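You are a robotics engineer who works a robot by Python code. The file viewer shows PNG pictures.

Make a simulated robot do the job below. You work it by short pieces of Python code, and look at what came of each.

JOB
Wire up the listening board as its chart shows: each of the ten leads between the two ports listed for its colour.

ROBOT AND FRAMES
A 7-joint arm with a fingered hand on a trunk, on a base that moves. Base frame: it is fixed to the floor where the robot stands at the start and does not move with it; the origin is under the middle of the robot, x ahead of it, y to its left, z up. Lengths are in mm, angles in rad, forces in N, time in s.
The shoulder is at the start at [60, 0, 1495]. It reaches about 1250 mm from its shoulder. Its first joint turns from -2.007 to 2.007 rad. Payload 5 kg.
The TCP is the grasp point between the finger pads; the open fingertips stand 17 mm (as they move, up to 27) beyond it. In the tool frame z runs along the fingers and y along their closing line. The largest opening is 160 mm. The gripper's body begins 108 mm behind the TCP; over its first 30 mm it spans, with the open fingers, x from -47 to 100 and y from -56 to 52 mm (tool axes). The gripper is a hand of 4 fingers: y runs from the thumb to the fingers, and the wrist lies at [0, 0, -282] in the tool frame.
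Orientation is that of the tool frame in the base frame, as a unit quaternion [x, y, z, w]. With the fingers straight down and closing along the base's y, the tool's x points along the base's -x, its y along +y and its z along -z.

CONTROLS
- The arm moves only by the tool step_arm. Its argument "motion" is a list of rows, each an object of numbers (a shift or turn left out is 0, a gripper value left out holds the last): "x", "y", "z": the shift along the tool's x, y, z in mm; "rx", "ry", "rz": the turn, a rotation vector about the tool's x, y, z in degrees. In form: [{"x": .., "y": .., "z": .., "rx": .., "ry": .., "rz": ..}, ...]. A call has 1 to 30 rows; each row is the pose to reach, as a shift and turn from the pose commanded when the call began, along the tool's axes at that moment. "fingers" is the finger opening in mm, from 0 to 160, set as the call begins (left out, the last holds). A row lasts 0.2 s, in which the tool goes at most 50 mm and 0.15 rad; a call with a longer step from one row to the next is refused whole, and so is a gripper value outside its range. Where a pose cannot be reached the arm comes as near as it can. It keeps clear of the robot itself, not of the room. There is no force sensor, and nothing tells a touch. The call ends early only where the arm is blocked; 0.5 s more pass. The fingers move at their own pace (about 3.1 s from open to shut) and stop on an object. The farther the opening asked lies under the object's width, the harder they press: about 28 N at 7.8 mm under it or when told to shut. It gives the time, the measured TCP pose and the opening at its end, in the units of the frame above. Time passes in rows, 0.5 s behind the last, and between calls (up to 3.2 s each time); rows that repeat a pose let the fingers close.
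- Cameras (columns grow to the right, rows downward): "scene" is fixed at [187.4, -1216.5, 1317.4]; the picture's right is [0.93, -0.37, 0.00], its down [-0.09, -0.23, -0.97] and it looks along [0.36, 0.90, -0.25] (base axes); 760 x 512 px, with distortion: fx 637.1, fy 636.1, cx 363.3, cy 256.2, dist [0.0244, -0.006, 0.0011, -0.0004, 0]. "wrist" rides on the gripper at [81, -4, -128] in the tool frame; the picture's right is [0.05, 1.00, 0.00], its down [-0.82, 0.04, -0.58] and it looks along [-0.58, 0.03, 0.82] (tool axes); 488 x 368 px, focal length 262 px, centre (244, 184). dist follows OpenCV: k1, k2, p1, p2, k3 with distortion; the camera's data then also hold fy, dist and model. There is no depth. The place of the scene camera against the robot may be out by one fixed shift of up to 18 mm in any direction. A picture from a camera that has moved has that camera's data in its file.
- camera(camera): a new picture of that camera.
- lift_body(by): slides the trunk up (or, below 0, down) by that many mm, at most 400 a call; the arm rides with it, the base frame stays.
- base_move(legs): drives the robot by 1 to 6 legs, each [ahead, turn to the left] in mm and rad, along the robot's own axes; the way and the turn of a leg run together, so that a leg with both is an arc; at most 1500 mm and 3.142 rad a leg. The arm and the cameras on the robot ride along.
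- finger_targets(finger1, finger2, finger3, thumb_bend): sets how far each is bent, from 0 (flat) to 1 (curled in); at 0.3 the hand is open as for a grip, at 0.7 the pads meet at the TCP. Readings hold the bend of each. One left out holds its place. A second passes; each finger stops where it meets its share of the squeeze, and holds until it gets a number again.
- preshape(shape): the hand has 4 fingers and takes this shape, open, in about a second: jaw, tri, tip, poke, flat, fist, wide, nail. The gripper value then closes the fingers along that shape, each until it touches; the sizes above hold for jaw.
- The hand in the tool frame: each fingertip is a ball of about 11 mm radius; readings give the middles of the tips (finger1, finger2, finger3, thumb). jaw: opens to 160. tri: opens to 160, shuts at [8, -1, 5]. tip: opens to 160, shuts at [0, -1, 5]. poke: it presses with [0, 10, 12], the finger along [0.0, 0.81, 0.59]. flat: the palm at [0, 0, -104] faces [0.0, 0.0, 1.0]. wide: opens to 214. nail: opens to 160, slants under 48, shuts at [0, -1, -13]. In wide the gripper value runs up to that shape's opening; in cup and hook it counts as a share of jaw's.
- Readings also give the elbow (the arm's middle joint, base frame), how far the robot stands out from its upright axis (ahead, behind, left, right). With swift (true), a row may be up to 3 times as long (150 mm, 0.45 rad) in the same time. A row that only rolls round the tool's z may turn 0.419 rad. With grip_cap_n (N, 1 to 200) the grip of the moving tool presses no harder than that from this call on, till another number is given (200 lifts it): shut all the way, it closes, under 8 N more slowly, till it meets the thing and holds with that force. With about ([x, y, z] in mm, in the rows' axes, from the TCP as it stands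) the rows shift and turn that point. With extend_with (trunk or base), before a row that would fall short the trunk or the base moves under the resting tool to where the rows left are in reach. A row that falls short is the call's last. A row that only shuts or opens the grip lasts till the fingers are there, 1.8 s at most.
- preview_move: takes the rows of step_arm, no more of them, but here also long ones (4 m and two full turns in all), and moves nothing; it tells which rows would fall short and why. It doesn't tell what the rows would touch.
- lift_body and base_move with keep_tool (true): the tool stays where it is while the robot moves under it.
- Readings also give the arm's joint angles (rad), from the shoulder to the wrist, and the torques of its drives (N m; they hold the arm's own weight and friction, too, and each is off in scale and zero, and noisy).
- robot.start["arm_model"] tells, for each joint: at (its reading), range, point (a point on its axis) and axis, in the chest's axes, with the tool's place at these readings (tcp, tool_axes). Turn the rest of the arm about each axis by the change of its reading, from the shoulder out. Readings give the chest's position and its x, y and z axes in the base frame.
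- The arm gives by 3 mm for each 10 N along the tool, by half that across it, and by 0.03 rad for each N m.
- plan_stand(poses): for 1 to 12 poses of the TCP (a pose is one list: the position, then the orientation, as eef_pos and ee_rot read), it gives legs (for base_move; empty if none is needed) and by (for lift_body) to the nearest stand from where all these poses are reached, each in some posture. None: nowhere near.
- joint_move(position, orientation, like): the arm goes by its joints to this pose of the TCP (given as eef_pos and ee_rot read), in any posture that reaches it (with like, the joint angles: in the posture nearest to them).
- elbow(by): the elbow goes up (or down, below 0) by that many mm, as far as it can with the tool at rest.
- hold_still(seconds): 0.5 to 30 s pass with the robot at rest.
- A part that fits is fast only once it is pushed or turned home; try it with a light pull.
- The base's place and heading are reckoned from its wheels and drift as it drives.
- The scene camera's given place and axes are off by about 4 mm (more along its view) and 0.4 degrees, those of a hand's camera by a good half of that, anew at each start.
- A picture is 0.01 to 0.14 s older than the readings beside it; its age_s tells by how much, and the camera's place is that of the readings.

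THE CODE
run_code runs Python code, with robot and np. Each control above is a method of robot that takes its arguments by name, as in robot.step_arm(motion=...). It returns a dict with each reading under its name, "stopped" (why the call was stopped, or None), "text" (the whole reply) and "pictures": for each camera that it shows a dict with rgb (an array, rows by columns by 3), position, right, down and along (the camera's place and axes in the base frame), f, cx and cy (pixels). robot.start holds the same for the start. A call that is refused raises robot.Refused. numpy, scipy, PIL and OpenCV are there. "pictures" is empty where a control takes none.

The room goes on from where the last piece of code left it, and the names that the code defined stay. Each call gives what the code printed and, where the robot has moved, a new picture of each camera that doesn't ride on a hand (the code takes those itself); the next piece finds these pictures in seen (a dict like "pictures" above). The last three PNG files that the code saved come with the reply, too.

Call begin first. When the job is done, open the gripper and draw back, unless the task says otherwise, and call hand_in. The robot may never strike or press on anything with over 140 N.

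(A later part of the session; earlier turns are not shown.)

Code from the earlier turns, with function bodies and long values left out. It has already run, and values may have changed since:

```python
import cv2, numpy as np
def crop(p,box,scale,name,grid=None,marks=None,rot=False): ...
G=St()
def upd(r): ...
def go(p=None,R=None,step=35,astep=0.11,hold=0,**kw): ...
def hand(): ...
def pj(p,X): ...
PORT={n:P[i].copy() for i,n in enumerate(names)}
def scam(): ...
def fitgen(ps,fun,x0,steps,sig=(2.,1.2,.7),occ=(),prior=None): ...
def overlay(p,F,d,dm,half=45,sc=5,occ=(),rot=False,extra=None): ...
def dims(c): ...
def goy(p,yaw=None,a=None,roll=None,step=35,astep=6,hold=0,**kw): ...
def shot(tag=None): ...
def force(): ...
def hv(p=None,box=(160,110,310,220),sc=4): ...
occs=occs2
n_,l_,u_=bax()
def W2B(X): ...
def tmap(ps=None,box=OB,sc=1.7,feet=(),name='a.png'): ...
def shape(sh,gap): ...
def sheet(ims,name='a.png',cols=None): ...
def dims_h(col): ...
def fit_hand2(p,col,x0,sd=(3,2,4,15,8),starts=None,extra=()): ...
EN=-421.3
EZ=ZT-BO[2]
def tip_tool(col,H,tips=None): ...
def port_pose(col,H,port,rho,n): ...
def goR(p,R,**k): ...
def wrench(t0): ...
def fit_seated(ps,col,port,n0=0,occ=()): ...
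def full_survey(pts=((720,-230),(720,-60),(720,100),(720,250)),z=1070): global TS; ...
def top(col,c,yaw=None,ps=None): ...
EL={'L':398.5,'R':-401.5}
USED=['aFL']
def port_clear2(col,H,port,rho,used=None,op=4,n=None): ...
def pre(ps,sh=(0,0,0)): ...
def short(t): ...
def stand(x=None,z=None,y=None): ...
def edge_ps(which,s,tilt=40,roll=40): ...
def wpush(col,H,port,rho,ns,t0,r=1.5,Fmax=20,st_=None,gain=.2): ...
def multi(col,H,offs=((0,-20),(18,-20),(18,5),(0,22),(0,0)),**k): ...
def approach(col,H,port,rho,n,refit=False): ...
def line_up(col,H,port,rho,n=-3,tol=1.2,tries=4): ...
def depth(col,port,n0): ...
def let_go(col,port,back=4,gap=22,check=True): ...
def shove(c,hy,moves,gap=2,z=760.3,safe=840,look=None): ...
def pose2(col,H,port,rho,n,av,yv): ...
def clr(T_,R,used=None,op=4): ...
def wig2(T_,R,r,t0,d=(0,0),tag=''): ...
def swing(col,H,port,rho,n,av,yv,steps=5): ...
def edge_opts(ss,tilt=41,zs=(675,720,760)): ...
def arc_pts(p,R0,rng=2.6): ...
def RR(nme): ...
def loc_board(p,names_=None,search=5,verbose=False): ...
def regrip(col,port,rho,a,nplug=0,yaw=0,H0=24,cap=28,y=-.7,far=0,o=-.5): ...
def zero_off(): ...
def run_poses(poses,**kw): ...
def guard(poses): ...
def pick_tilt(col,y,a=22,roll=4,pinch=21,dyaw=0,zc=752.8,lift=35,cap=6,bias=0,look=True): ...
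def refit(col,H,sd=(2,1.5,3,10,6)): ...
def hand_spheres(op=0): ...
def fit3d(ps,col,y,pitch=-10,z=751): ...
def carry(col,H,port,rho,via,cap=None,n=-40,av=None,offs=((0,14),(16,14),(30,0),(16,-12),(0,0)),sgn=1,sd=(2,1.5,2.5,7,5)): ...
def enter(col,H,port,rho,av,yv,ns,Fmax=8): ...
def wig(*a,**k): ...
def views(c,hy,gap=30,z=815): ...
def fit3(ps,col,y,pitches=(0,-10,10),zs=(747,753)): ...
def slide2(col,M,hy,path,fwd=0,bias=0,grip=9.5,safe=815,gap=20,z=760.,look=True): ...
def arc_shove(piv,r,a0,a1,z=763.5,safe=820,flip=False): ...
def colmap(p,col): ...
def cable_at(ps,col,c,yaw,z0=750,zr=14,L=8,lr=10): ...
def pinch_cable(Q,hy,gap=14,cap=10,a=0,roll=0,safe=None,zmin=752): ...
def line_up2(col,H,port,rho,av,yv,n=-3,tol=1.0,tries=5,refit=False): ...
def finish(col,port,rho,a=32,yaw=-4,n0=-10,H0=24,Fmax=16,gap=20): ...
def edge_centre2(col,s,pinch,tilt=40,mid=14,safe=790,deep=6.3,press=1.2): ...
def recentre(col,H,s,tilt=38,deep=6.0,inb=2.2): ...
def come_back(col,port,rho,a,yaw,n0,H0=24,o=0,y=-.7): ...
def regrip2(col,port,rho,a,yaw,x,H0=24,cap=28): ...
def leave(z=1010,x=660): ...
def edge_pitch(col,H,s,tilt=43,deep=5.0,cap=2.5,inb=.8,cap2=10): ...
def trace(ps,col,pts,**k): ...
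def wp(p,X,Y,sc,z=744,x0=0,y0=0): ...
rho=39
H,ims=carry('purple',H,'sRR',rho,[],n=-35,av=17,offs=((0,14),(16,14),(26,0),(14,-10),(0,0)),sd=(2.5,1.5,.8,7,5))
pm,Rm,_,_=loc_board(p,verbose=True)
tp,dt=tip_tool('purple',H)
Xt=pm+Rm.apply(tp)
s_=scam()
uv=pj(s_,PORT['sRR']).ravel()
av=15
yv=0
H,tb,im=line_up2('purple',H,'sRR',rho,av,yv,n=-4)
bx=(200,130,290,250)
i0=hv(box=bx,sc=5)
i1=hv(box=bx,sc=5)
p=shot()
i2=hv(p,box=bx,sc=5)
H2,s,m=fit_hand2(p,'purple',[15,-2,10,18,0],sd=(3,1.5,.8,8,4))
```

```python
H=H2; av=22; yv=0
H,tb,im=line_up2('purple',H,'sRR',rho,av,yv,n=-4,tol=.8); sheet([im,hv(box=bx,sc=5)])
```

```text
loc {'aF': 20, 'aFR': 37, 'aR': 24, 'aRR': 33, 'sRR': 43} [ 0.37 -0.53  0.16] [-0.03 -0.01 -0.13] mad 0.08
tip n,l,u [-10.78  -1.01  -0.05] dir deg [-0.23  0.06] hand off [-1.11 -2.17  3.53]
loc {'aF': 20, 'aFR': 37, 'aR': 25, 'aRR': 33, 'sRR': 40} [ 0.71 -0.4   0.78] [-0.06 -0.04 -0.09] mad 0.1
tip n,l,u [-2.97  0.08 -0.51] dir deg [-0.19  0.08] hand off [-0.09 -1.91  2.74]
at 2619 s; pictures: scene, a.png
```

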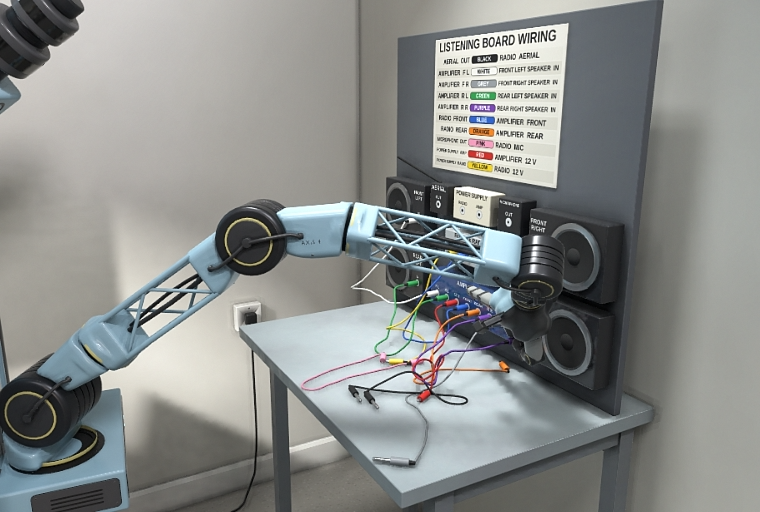

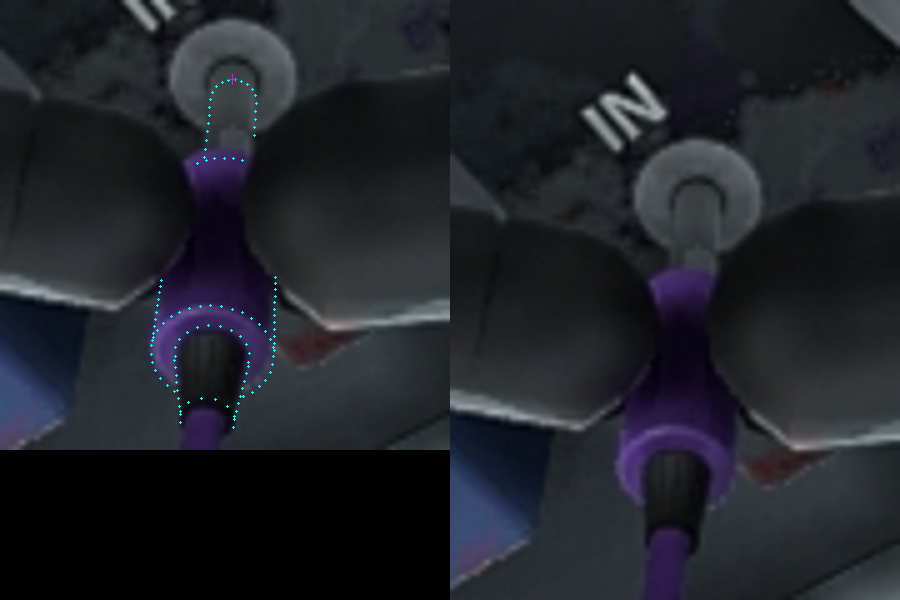

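```python
t0=force(); ims=[]; Hs=H.copy()
for k,n in enumerate((-1,2,5,8,11)):
    Hs[2]=H[2]+min(2,.6*(k+1))
    e,F=wig2(*pose2('purple',Hs,'sRR',rho,n,av,yv),0 if n<0 else .6,t0,tag=n); ims.append(hv(box=bx,sc=4))
    if F[0]>5: break
sheet(ims); hand()
```

```text
-1 lag [ 1.4  1.1 -0.2] F [1. 0. 0.]
2 lag [-0.1  1.6  0.5] F [ 0. -0.  1.]
5 lag [-0.8  1.4  0.5] F [ 1.  1. -0.]
8 lag [-0.9  2.  -1.1] F [ 2.  0. -0.]
11 lag [ 0.5 -0.7  0.2] F [ 2.  1. -1.]
fingers gap 129.0 bend [0.01, 0.74, 0.01, 0.58] tips [[30.4, 124.5, -13.8], [0.4, 9.8, -11.9], [-29.8, 125.9, -15.5], [-0.2, -17.6, -15.4]]
at 2626 s; pictures: scene, a.png
```

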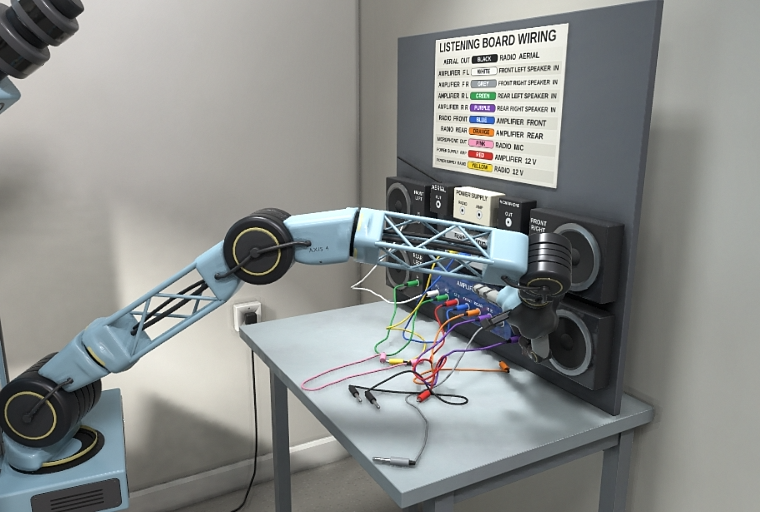

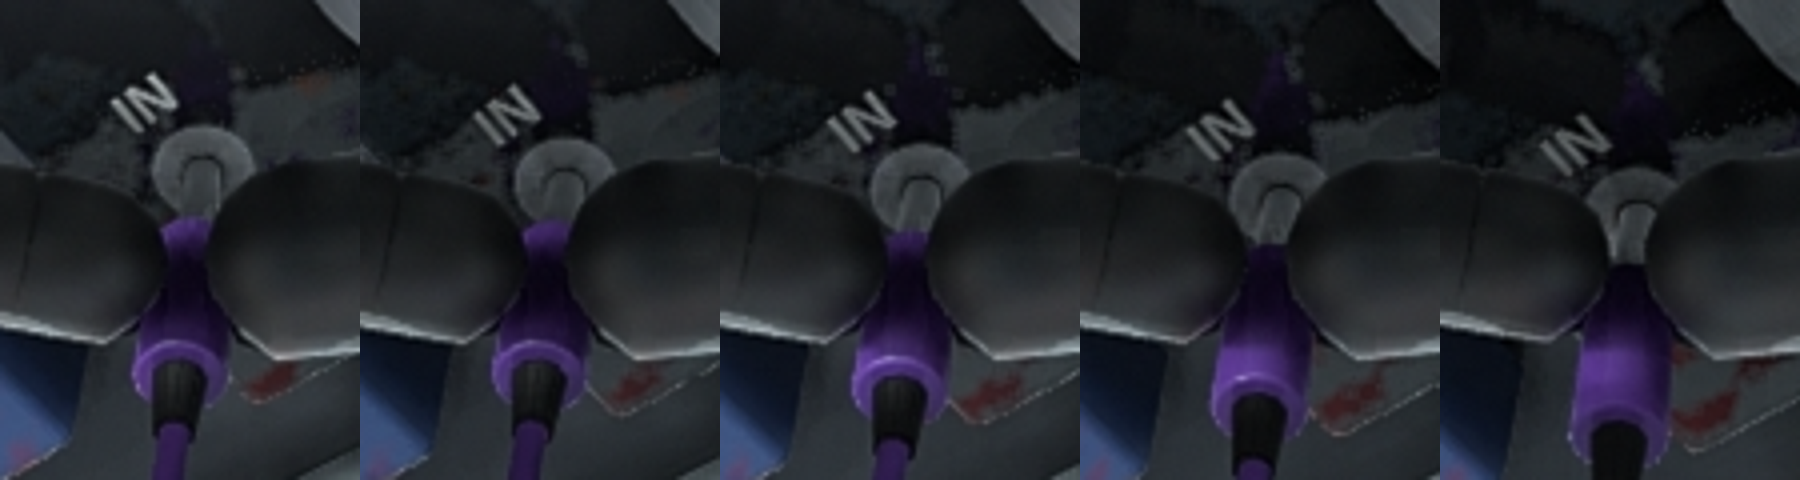

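```python
p=shot(); pm,Rm,_,_=loc_board(p,verbose=True); G.tips=p['tips']
H3,s,m=fit_hand2(p,'purple',[9,-2.3,11,12,-1],sd=(4,1.5,2,10,4))
tp,dt=tip_tool('purple',H3); print('tip',W2B(pm+Rm.apply(tp))-W2B(PORT['sRR']),'dir',np.degrees(np.array([n_,l_,u_])@Rm.apply(dt)))
ims=[overlay(p,*m,half=45,sc=6,occ=occs(p),rot=True)]
for n0 in (-24,-18):
    x,s,m=fit_seated([p],'purple','sRR',n0=n0,occ=occs(p)); print(x,s); ims.append(overlay(p,*m,half=45,sc=6,occ=occs(p),rot=True))
sheet(ims)
```

```text
loc {'aF': 19, 'aFR': 36, 'aR': 23, 'aRR': 31, 'sRR': 25} [0.12 0.42 0.55] [-0.13 -0.02 -0.05] mad 0.1
inhand [ 7.79 -2.46 12.61 14.76 -0.21] 0.85 | alt [(np.float64(0.84), [8.2, -2.3, 13.7, 17.8, 0.1])]
tip [ 4.84 -3.42  4.76] dir [56.79 -4.79  5.86]
[-24.63   0.14  -0.01  -1.65   1.44] 0.8918862280526844
[-14.68   0.07   0.06  -0.36  -0.25] 0.5539999771910007
at 2626 s; pictures: a.png
```

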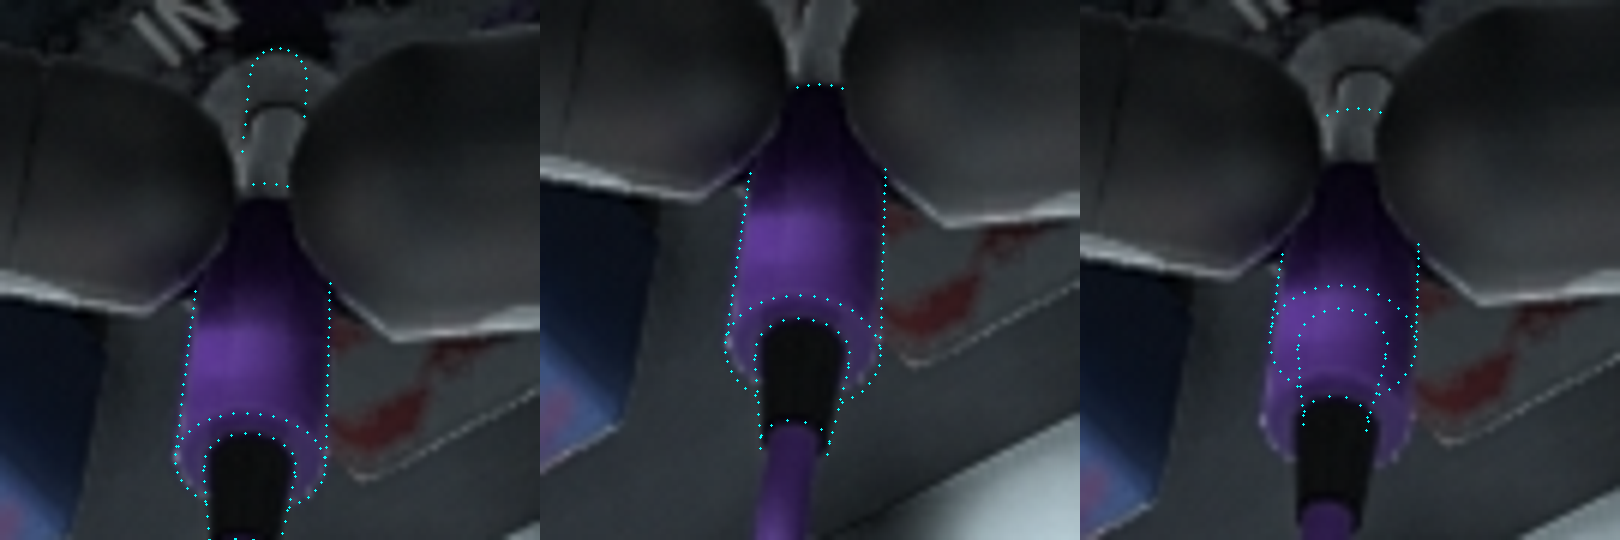

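```python
def fit_mouth(ps,col,port,n0,t0s=((0,0),(-3,4),(3,-4)),occ=()):
    dm=dims(col); best=None
    def fun(x):
        d=n_+l_*np.radians(x[3])+u_*np.radians(x[4]); d/=np.linalg.norm(d); return PORT[port]+d*x[0]+l_*x[1]+u_*x[2],d,dict(dm,Lp=2,rp=.5)
    for t in t0s:
        x,s=fitgen(ps,fun,[n0,0,0,*t],[1,.2,.2,1.5,1.5],sig=(1.5,1,.7),occ=occ,prior=lambda x:(x[1]/.3)**2+(x[2]/.3)**2+(x[3]/10)**2+(x[4]/10)**2); print('  ',x.round(1),round(s,2))
        if best is None or s>best[1]: best=(x,s,fun(x))
    return best
x,s,m=fit_mouth([p],'purple','sRR',-24,occ=occs(p))
Rt=Rm; pc=pm+Rm.apply([0,-2.4,-13.7]); F0,d,_=m; v=pc-F0; print('pinch behind front',-(v@d),'offset in tool',Rm.inv().apply(-(v-d*(v@d))))
overlay(p,*m,half=45,sc=6,occ=occs(p),rot=True).save('a.png')
```

```text
[-21.2   0.1   0.   -3.4   3.4] 0.99
   [-21.2   0.1   0.   -3.4   3.4] 0.99
   [-13.8  -0.   -0.   -0.8   0.2] 0.56
pinch behind front 11.244035354332645 offset in tool [ 4.91 -0.11 15.54]
at 2626 s; pictures: a.png
```

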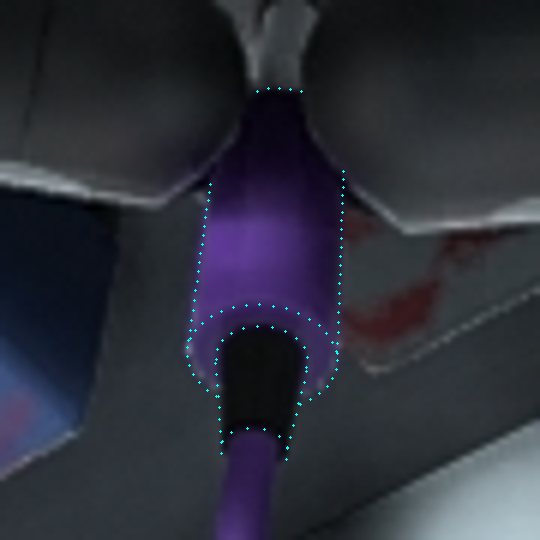

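```python
go(fingers=9,grip_cap_n=200,hold=3); i0=hv(box=(200,130,290,260),sc=4); print(G.last['finger_gap'])
go(fingers=20,hold=4); p=shot(); loc_board(p,verbose=True); print(G.last['finger_gap'])
x,s,m=fit_mouth([p],'purple','sRR',-22,occ=occs(p),t0s=((0,3),(-3,4)))
sheet([i0,hv(p,box=(200,130,290,260),sc=4),overlay(p,*m,half=45,sc=5.5,occ=occs(p),rot=True)])
```

```text
10.0
loc {'aF': 20, 'aFR': 37, 'aR': 23, 'aRR': 33, 'sRR': 37} [-0.31 -1.15  0.53] [-0.11 -0.01 -0.07] mad 0.09
19.1
   [-22.3   0.   -0.1  -2.4   5.9] 0.96
   [-22.3   0.   -0.1  -2.5   5.9] 0.96
at 2629 s; pictures: scene, a.png
```

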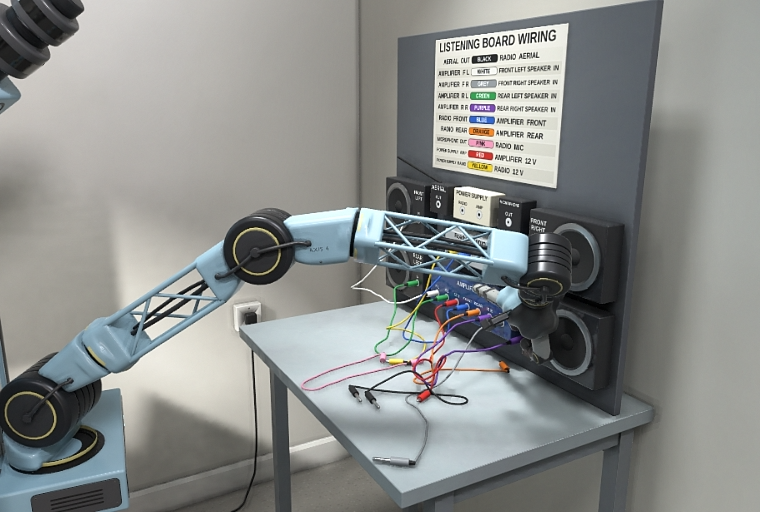

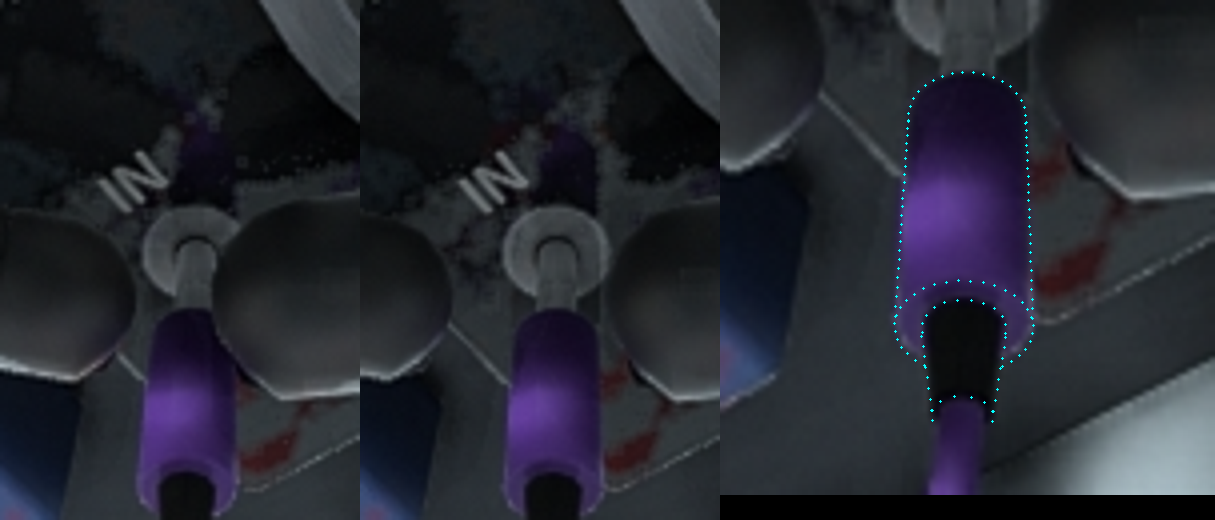

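```python
def m2x(x): return np.array([x[0],x[1]+x[0]*np.radians(x[3]),x[2]+x[0]*np.radians(x[4]),x[3],x[4]])
xx=m2x(x); a=32; yaw=-3
hb=np.array([23,-.7,7,a,yaw]); T_,R=port_pose('purple',hb,'sRR',rho,29.4+xx[0]); print(port_clear2('purple',[23,-.7,0,a,yaw],'sRR',rho))
goR(T_-u_*1.5,R,step=4,astep=.04,hold=2); i0=hv(box=(180,110,310,240),sc=3.2)
hb,n,t0,ims=regrip2('purple','sRR',rho,a,yaw,xx,H0=23); sheet([i0]+ims)
```

```text
(7.7, 0, 48.0, 1)
clear (7.7, 0, 48.0, 1)
regrip err [0.1 0.6 0.1]
gap 8.2 [0.6 0.3 0. ]
at 2637 s; pictures: scene, a.png
```

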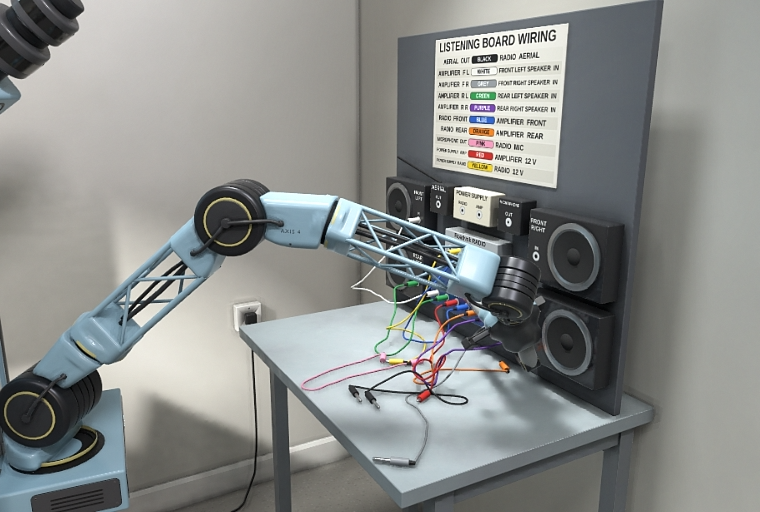

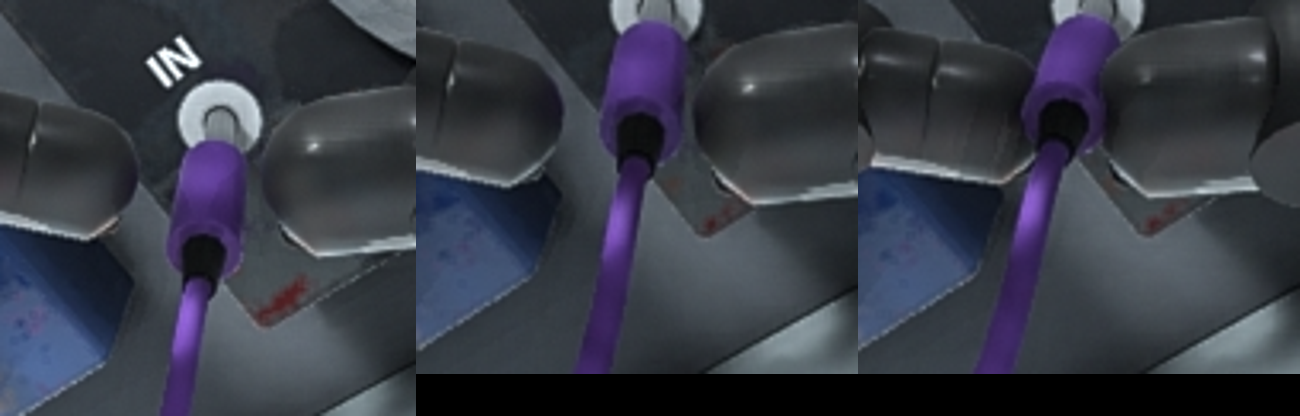

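```python
def push_home(col,hb,port,rho,n,t0,Fmax=16,step=3.):
    Lp=dims_h(col)['Lp']; d=np.zeros(2)
    for k in list(np.arange(n+step,Lp+2,step))+list(Lp+np.array([3,5,7,9,11])):
        d,k,F=wpush(col,hb,port,rho,[k],t0,r=1.5,gain=.1,st_=d)
        if F[0]>(Fmax if k>Lp+2 else 22): break
    return hv(box=(190,110,300,220),sc=3.6)
hb=np.array([23,-.7,0,28,-3.]); print(port_clear2('purple',hb,'sRR',rho))
T_,R=port_pose('purple',hb,'sRR',rho,n+.5); goR(T_,R,step=1.5,astep=.02,hold=2); print(wrench(t0).round(1))
im=push_home('purple',hb,'sRR',rho,n,t0); sheet([im])
```

```text
(7.3, 0, 48.3, 1)
[ 0.4 -0.6  1.2]
10.1 lag [-0.5  0.8 -0.2] F [ 1. -1.  3.]
13.1 lag [-1.3  2.2 -2. ] F [ 3. -1.  4.]
16.1 lag [-0.5  1.7 -2.6] F [2. 0. 1.]
19.1 lag [-0.9  1.1 -2.5] F [ 5. -2.  5.]
22.1 lag [-2.7  1.1 -2.1] F [ 9. -2.  4.]
25.1 lag [-2.6  0.9 -2. ] F [ 9. -2.  3.]
28.1 lag [-1.9  0.5 -3.1] F [ 6. -1.  2.]
31.1 lag [-2.7  0.1 -3.4] F [ 6. -1.  3.]
32.4 lag [-2.8  1.7 -3.7] F [ 9. -1.  2.]
34.4 lag [-4.4  1.4 -3.2] F [ 9. -3.  3.]
36.4 lag [-5.9  1.6 -3.4] F [15. -2.  3.]
38.4 lag [-8.2  0.5 -4.3] F [19. -3.  5.]
at 2660 s; pictures: scene, a.png
```

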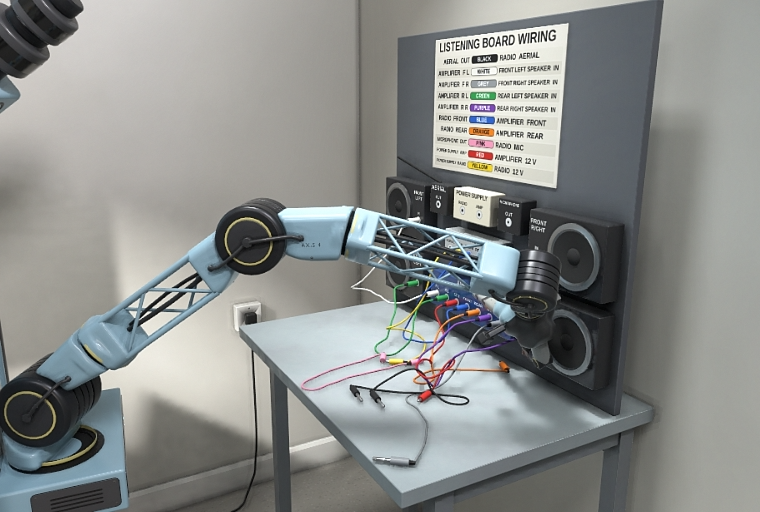

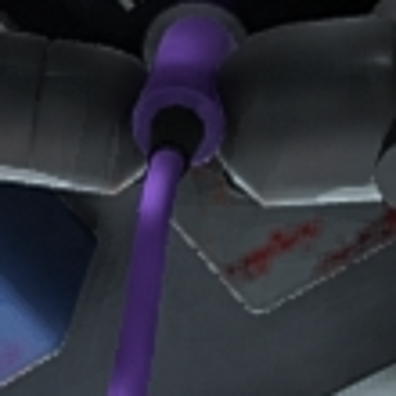

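```python
x,ims=let_go('purple','sRR',back=7); sheet(ims)
```

```text
loc {'aFR': 37, 'aR': 23, 'aRR': 32, 'sRR': 35} [ 0.08 -0.66  0.43] [-0.07 -0.01 -0.05] mad 0.07
loc {'aFR': 37, 'aRR': 33, 'rMic': 48, 'rR': 45, 'sRR': 34} [-0.46 -0.09  0.59] [-0.07 -0.06  0.05] mad 0.1
seat [-0.27  0.11  0.13 -0.6   0.19] 1.05
at 2666 s; pictures: scene, a.png
```

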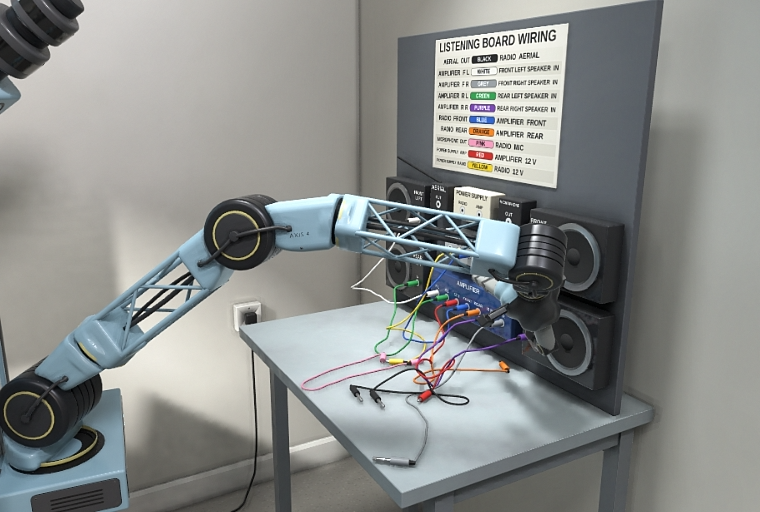

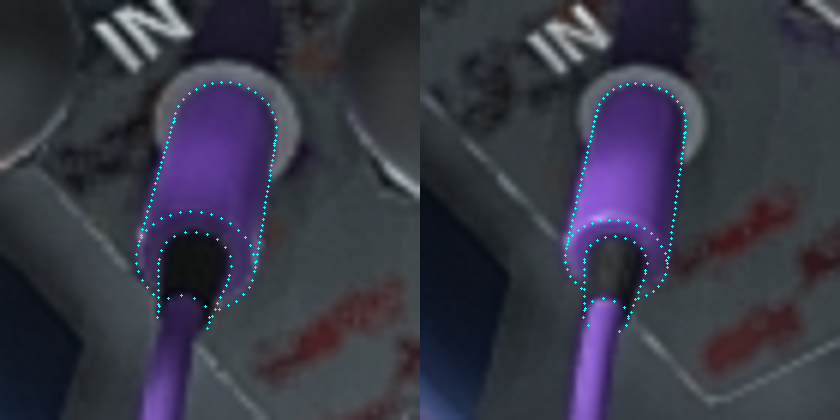

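```python
USED.append('sRR'); leave(); full_survey(pts=((690,-320),(720,-190),(740,-60),(720,90))); tmap()
crop(scam(),(290,270,560,490),3.4,'b.png')
print(EL,EN,EZ)
```

```text
{'L': 398.5, 'R': -401.5} -421.3 -103.09710410032335
at 2685 s; pictures: scene, a.png, b.png
```

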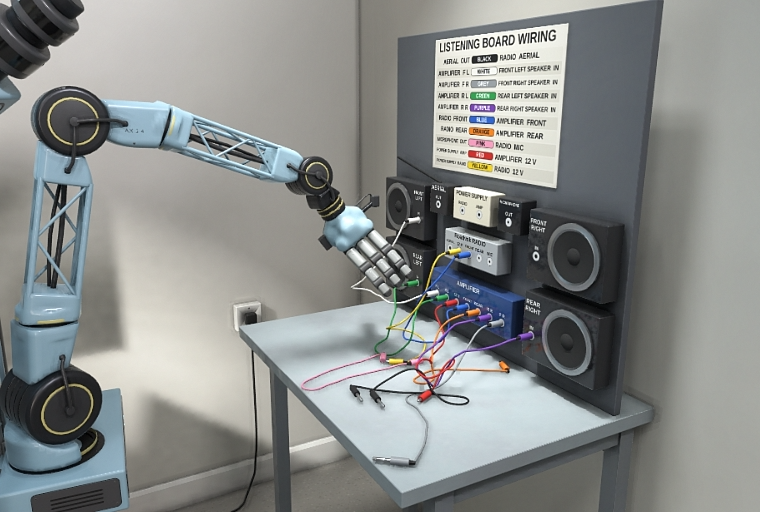

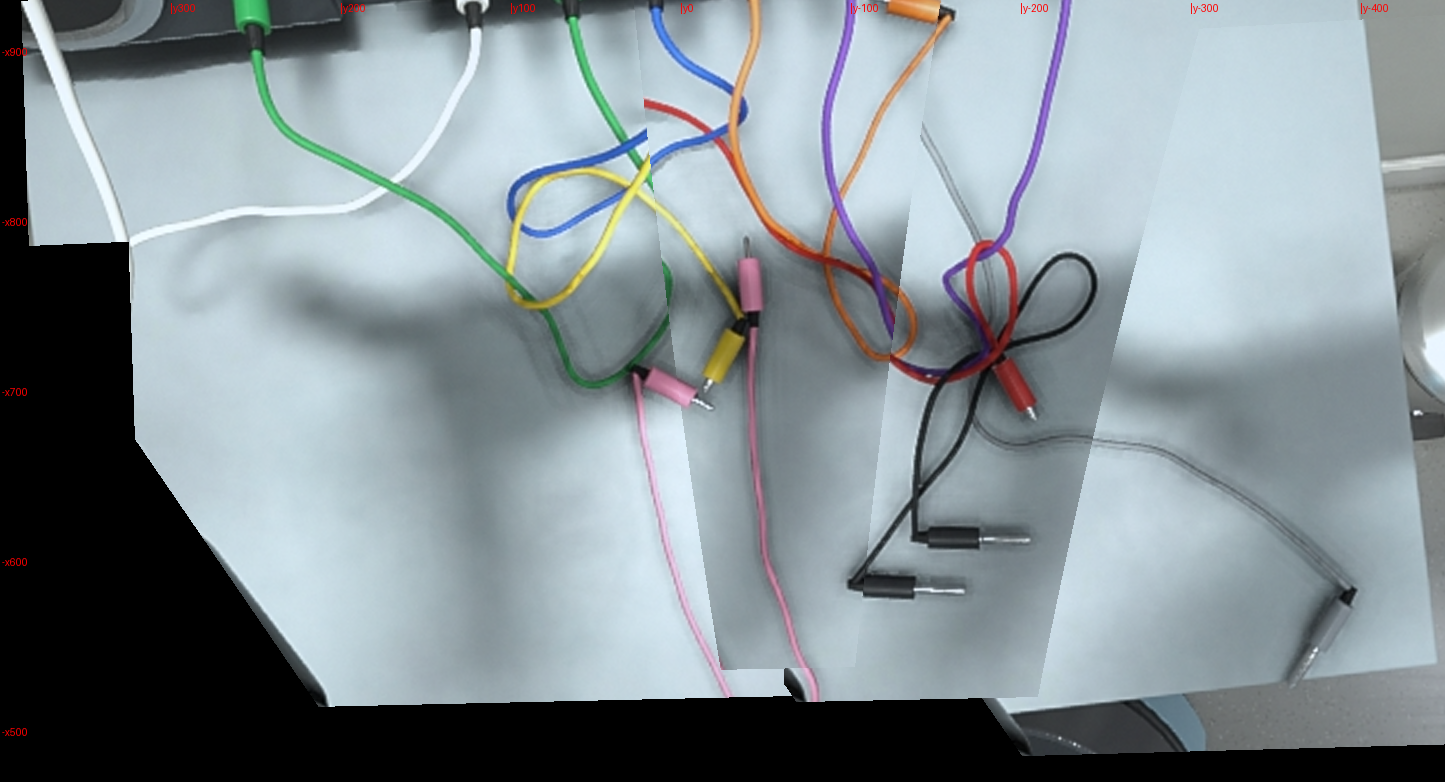

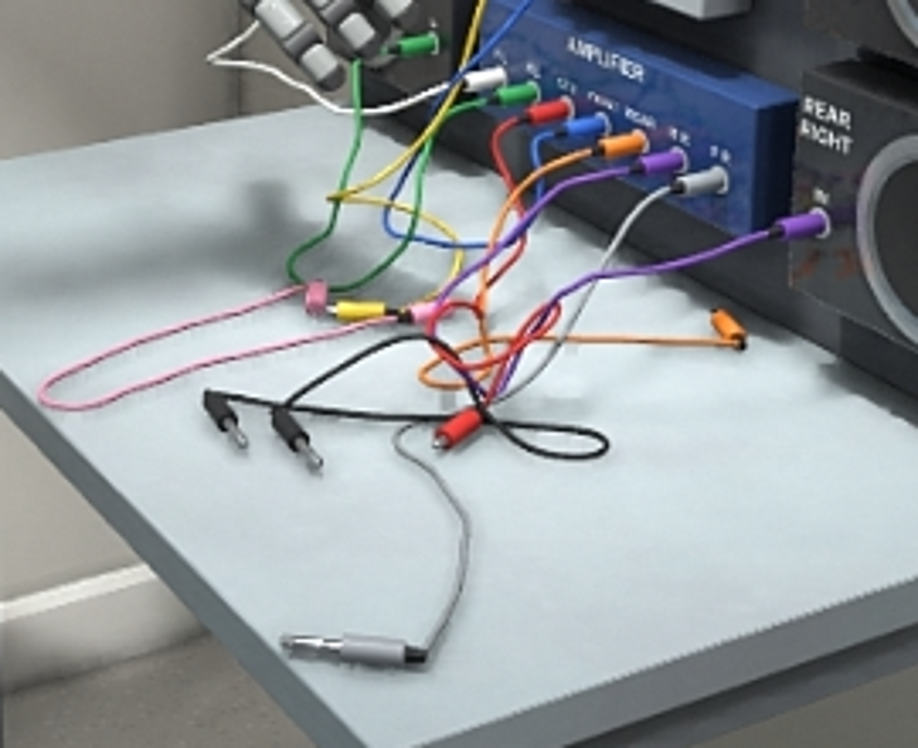

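```python
G.mode='nail'
KR=top('black',(614,-160),-91); KL=top('black',(585,-122),-92); Gy=top('grey',(563,-383),147)
goy([640,-200,900],-90,0,0); shape('nail',23); z0=G.last['chest position'][2]
for which,ss in (('R',(-350,-300,-250,-200)),('F',(-330,-280,-220,-160))):
    for z in (680,730,780): print(which,z,[(s_,short(pre(edge_ps(which,s_,41),(0,0,z0-z)))) for s_ in ss])
```

```text
black [ 614.57 -161.31  -92.55] 1.38
black [ 586.51 -123.76  -91.34] 1.41
grey [ 564.31 -382.5  -211.05] 0.81
R 680 [(-350, '7,8,9,10,11,12,13,14,15B'), (-300, '8,9,10,11,12,13B'), (-250, '6,7,8,9,10,11,12,13,14B'), (-200, '6,7,8,9,10,11,12,13,14,15B')]
R 730 [(-350, '8,10,11B'), (-300, '8,9,10,11B'), (-250, '7,8,9,10,11,12,13B'), (-200, '6,7,8,9,10,11,12,13,14,15,16B')]
R 780 [(-350, '9,10B'), (-300, '8,10B'), (-250, '8,9,10,11B'), (-200, '7,8,9,10,11,12,13,14B')]
F 680 [(-330, '18,19B'), (-280, '17B'), (-220, '17,18,19B'), (-160, '14,15,16,17,18,19B')]
F 730 [(-330, '18,19B'), (-280, '17,18,19P'), (-220, 'ok'), (-160, '16B')]
F 780 [(-330, '19B'), (-280, '17,18,19B'), (-220, '16,17,18,19P'), (-160, '16,17,18,19P')]
at 2694 s; pictures: scene
```

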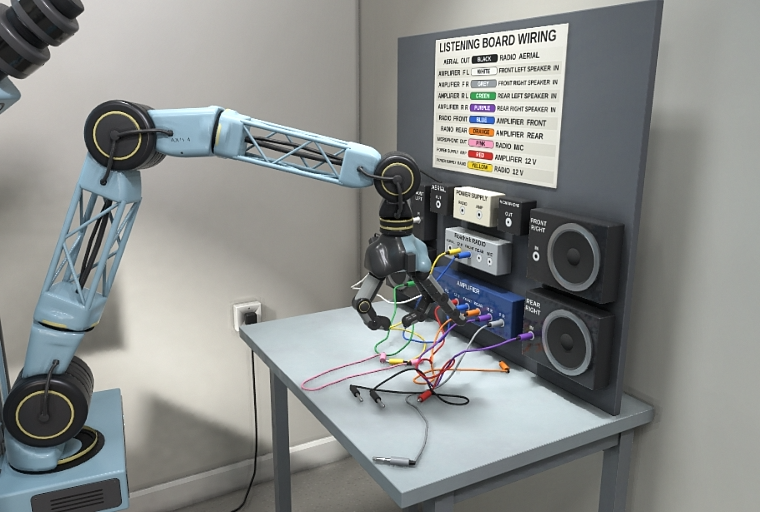

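```python
stand(x=-98,z=730); print(G.last['robot x, y, heading'],G.last['chest position'])
upd(robot.preshape(shape='wide')); V=[]
for P,yw,a_ in (([660,-175,850],-10,10),([700,-215,860],40,0),([690,-130,860],-70,0)):
    goy(P,yw,a_,0,step=20,hold=2); V.append(shot())
ims=[]
for v in V:
    uv=pj(v,[720,-175,765]).ravel(); ims.append(crop(v,(uv[0]-100,uv[1]-90,uv[0]+100,uv[1]+90),3.15,None,rot=True))
sheet(ims)
```

```text
base kept to [-0.1 -0.2 -2.6] [ 0.   -0.32 -0.24] [-100.3, 1.4, 0.002] 781.2 None
trunk kept to [0.2 0.1 0. ] [ 0.   -0.49 -0.24] [-100.1, 1.4, 0.002] 732.0 None
[-100.1, 1.4, 0.002] [-101.0, 0.7, 732.0]
at 2711 s; pictures: scene, a.png
```

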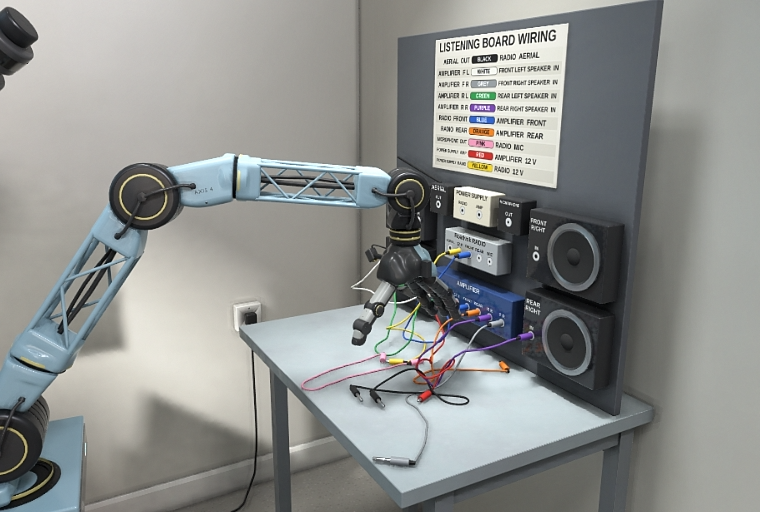

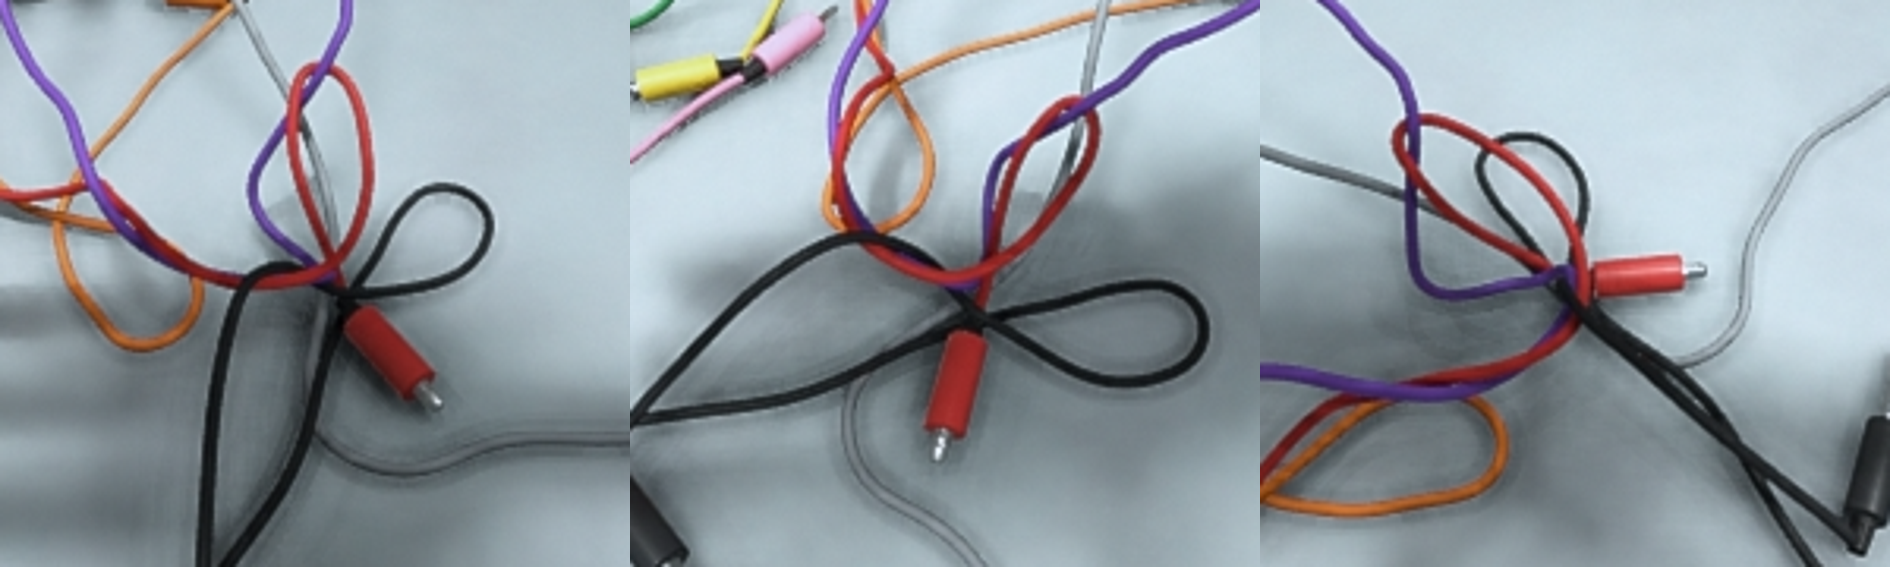

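```python
G.mode='tip'; goy([600,-195,860],-2,0,0)
ims=shove((593,-196),-2,[(20,0),(44,4)],z=759.5,look=[('black',KR),('black',KL)]); sheet(ims)
```

```text
t 2727.1 pos [ 591.4 -193.4  787.9] err [-0.45  3.08 -1.1 ] rerr(deg) [-0.12 -0.46 -0.29] gap 0.1 q [0.248, 0.349, -0.066, 1.566, 0.026, 1.22, -1.848]
black [ 614.66 -160.09  -89.72] 0.9
black [ 586.02 -122.42  -92.6 ] 1.17
down [-0.34  1.22  0.7 ]
down [ 1.16 -1.18  0.5 ]
at 2733 s; pictures: scene, a.png
```

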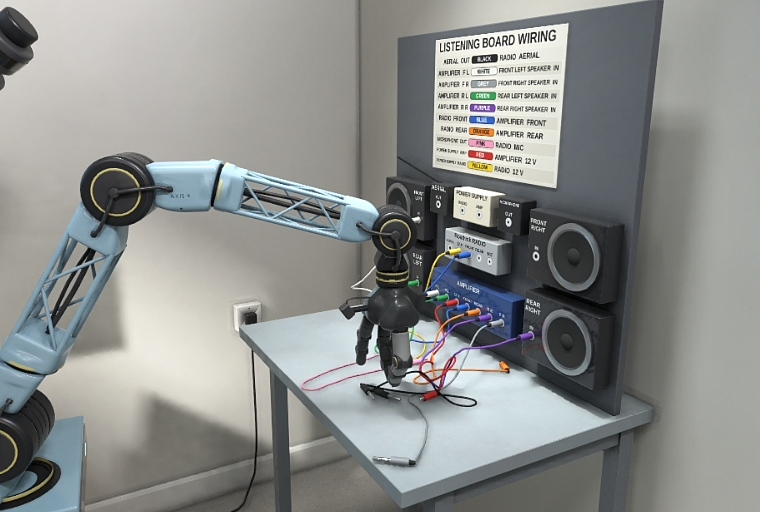

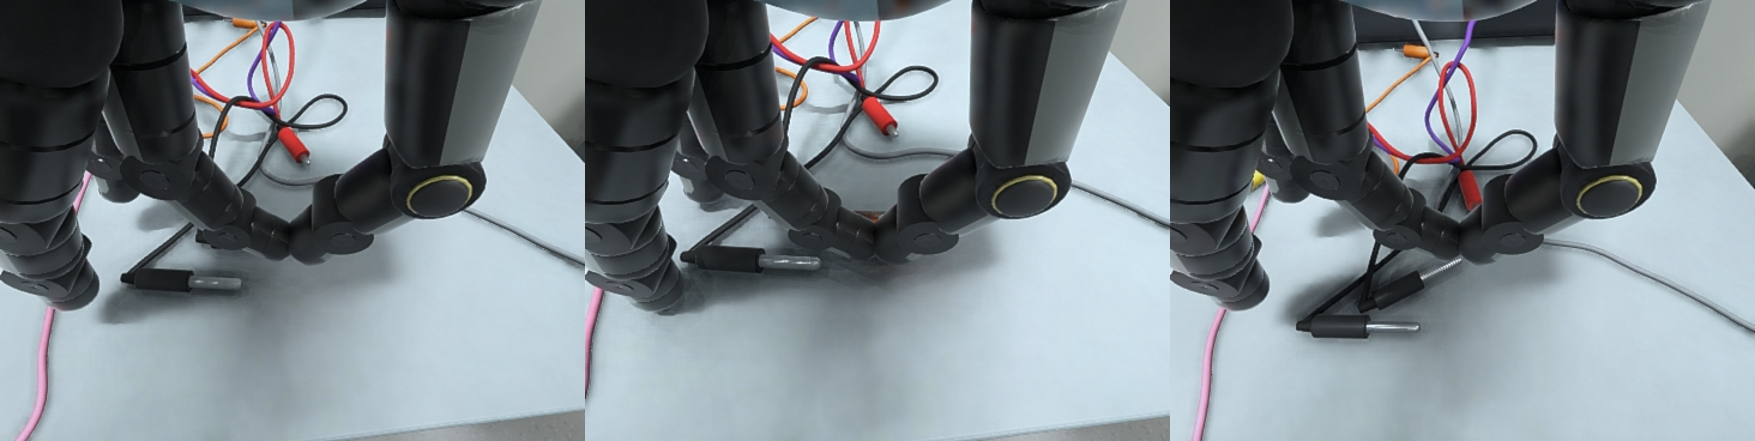

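```python
go(G.p+[0,0,40],step=12); ps=views((660,-140),0,z=835)
r=trace(ps,'black',[((650,-133),0),((665,-135),-5),((680,-138),-12)],z0=772,zr=16,L=6,lr=8)
sheet([crop(p,(150,60,350,220),3.1,None,rot=True,marks=pj(p,np.array([q[0] for q in r]))) for p in ps])
```

```text
cable [ 650.  -139.   760.9] yaw -11.2 pitch 13.3 score 0.83
cable [ 664.3 -142.9  770.1] yaw -12.4 pitch 7.5 score 0.89
cable [ 678.2 -146.6  776.5] yaw -13.5 pitch 7.9 score 0.92
at 2740 s; pictures: scene, a.png
```

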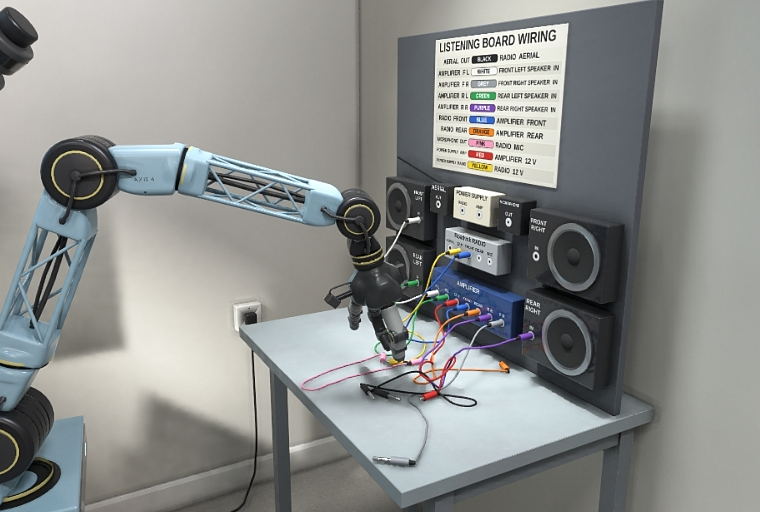

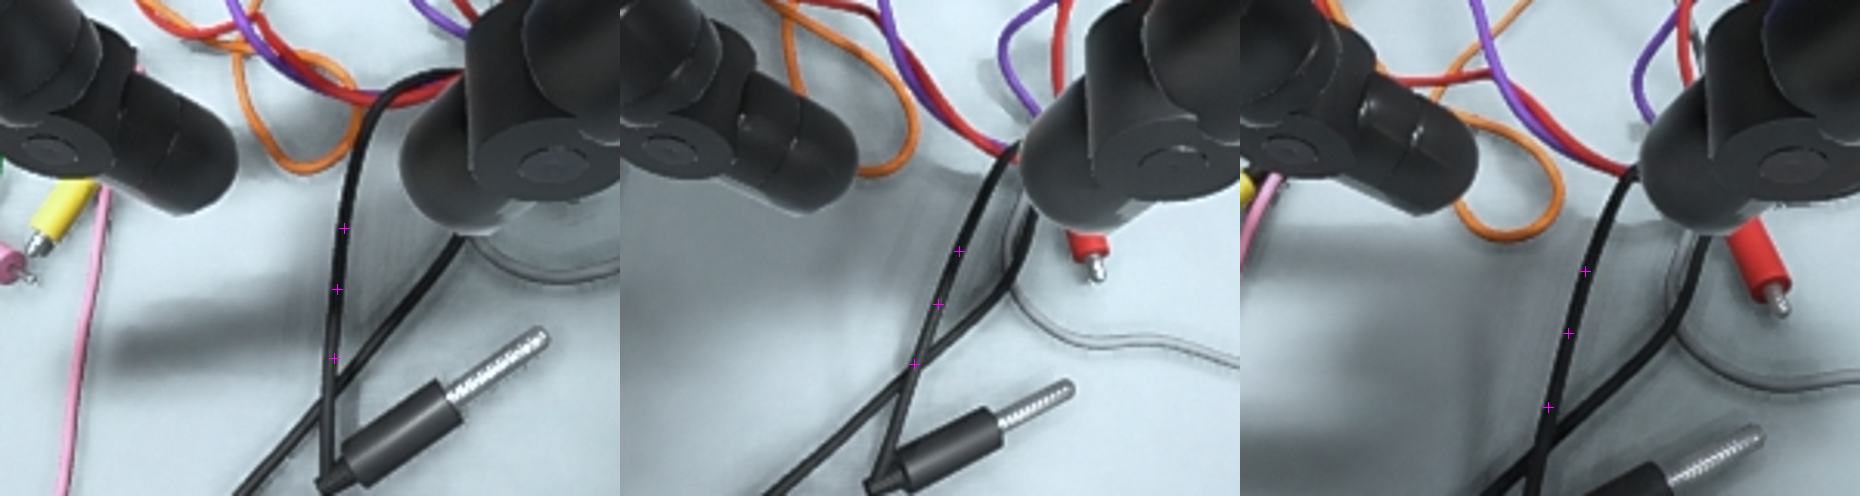

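```python
ims=pinch_cable((668,-144,771.0),-12,gap=15,cap=14,roll=3,safe=50)
out=[]
for P in ([690,-150,850],[725,-160,930],[740,-165,1010]):
    goy(P,step=9,hold=3); out.append(crop(scam(),(320,230,560,480),2.2,None))
hand(); sheet([ims[1]]+out)
```

```text
down [-0.89 -0.29 -1.96]
tip gap 0.1 bend [0.16, 0.7, 0.14, 0.7] tips [[30.4, 107.9, -2.5], [-0.1, 10.1, 6.9], [-30.3, 109.4, -2.1], [0.7, -12.3, 5.2]]
Traceback (most recent call last):
  File "code251", line 4, in <module>
    goy(P,step=9,hold=3); out.append(crop(scam(),(320,230,560,480),2.2,None))
    ~~~^^^^^^^^^^^^^^^^^
  File "code20", line 11, in goy
    r=run_poses(ps+[ps[-1]]*hold,**kw); G.yaw,G.a,G.roll=yaw,a,roll
  File "code148", line 14, in run_poses
    if (G.R.inv()*poses[-1][1]).magnitude()>.15 or np.linalg.norm(poses[-1][0]-G.p)>80: check_path(poses)
                                                                                        ~~~~~~~~~~^^^^^^^
  File "code48", line 8, in check_path
    if not t.startswith('every row'): raise RuntimeError('preview: '+t[:400])
                                      ^^^^^^^^^^^^^^^^^^^^^^^^^^^^^^^^^^^^^^^
RuntimeError: preview: would fall short: row 9, 10, 11, 12, 13 (row 9: joint 6 at its end (1 is at the shoulder); short by 6.0 mm and 0.0 rad; the last pose is in reach with the trunk moved by 150.0 mm; with extend_with the robot looks for a place from which the rows are in reach)
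fingertips at the last pose, as now bent (base frame): [[736.0, -34.0, 1034.0], [741.0, -154.0, 1003.0], [795.0, -47.0, 1035.0], [736.0, -176
at 2759 s; pictures: scene
```

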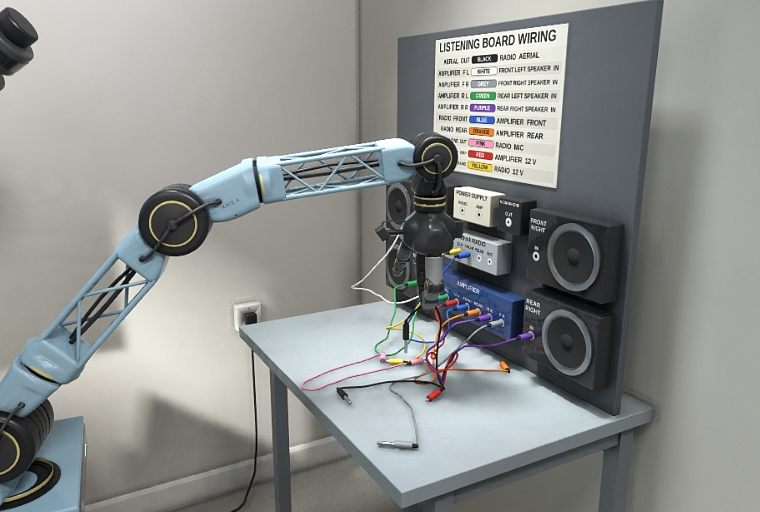

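```python
out=[crop(scam(),(320,230,560,480),2.2,None)]
stand(z=950); t0=force()
for P in ([735,-165,1000],[735,-165,1070]):
    goy(P,a=10,step=9,hold=3); out.append(crop(scam(),(320,200,560,450),2.2,None)); print(wrench(t0).round(1))
hand(); sheet(out)
```

```text
trunk kept to [-0.1 -0.1 -0.3] [ 0.06 -0.49 -0.19] [-100.1, 1.4, 0.002] 948.0 None
[ 2.9 -0.8 -4.2]
[ 3.1 -0.8 -2.4]
fingers gap 130.5 bend [0.0, 0.7, 0.0, 0.7] tips [[29.8, 128.7, -18.0], [-0.1, 10.1, 6.9], [-30.0, 128.0, -17.1], [0.7, -12.3, 5.2]]
at 2768 s; pictures: scene, a.png
```

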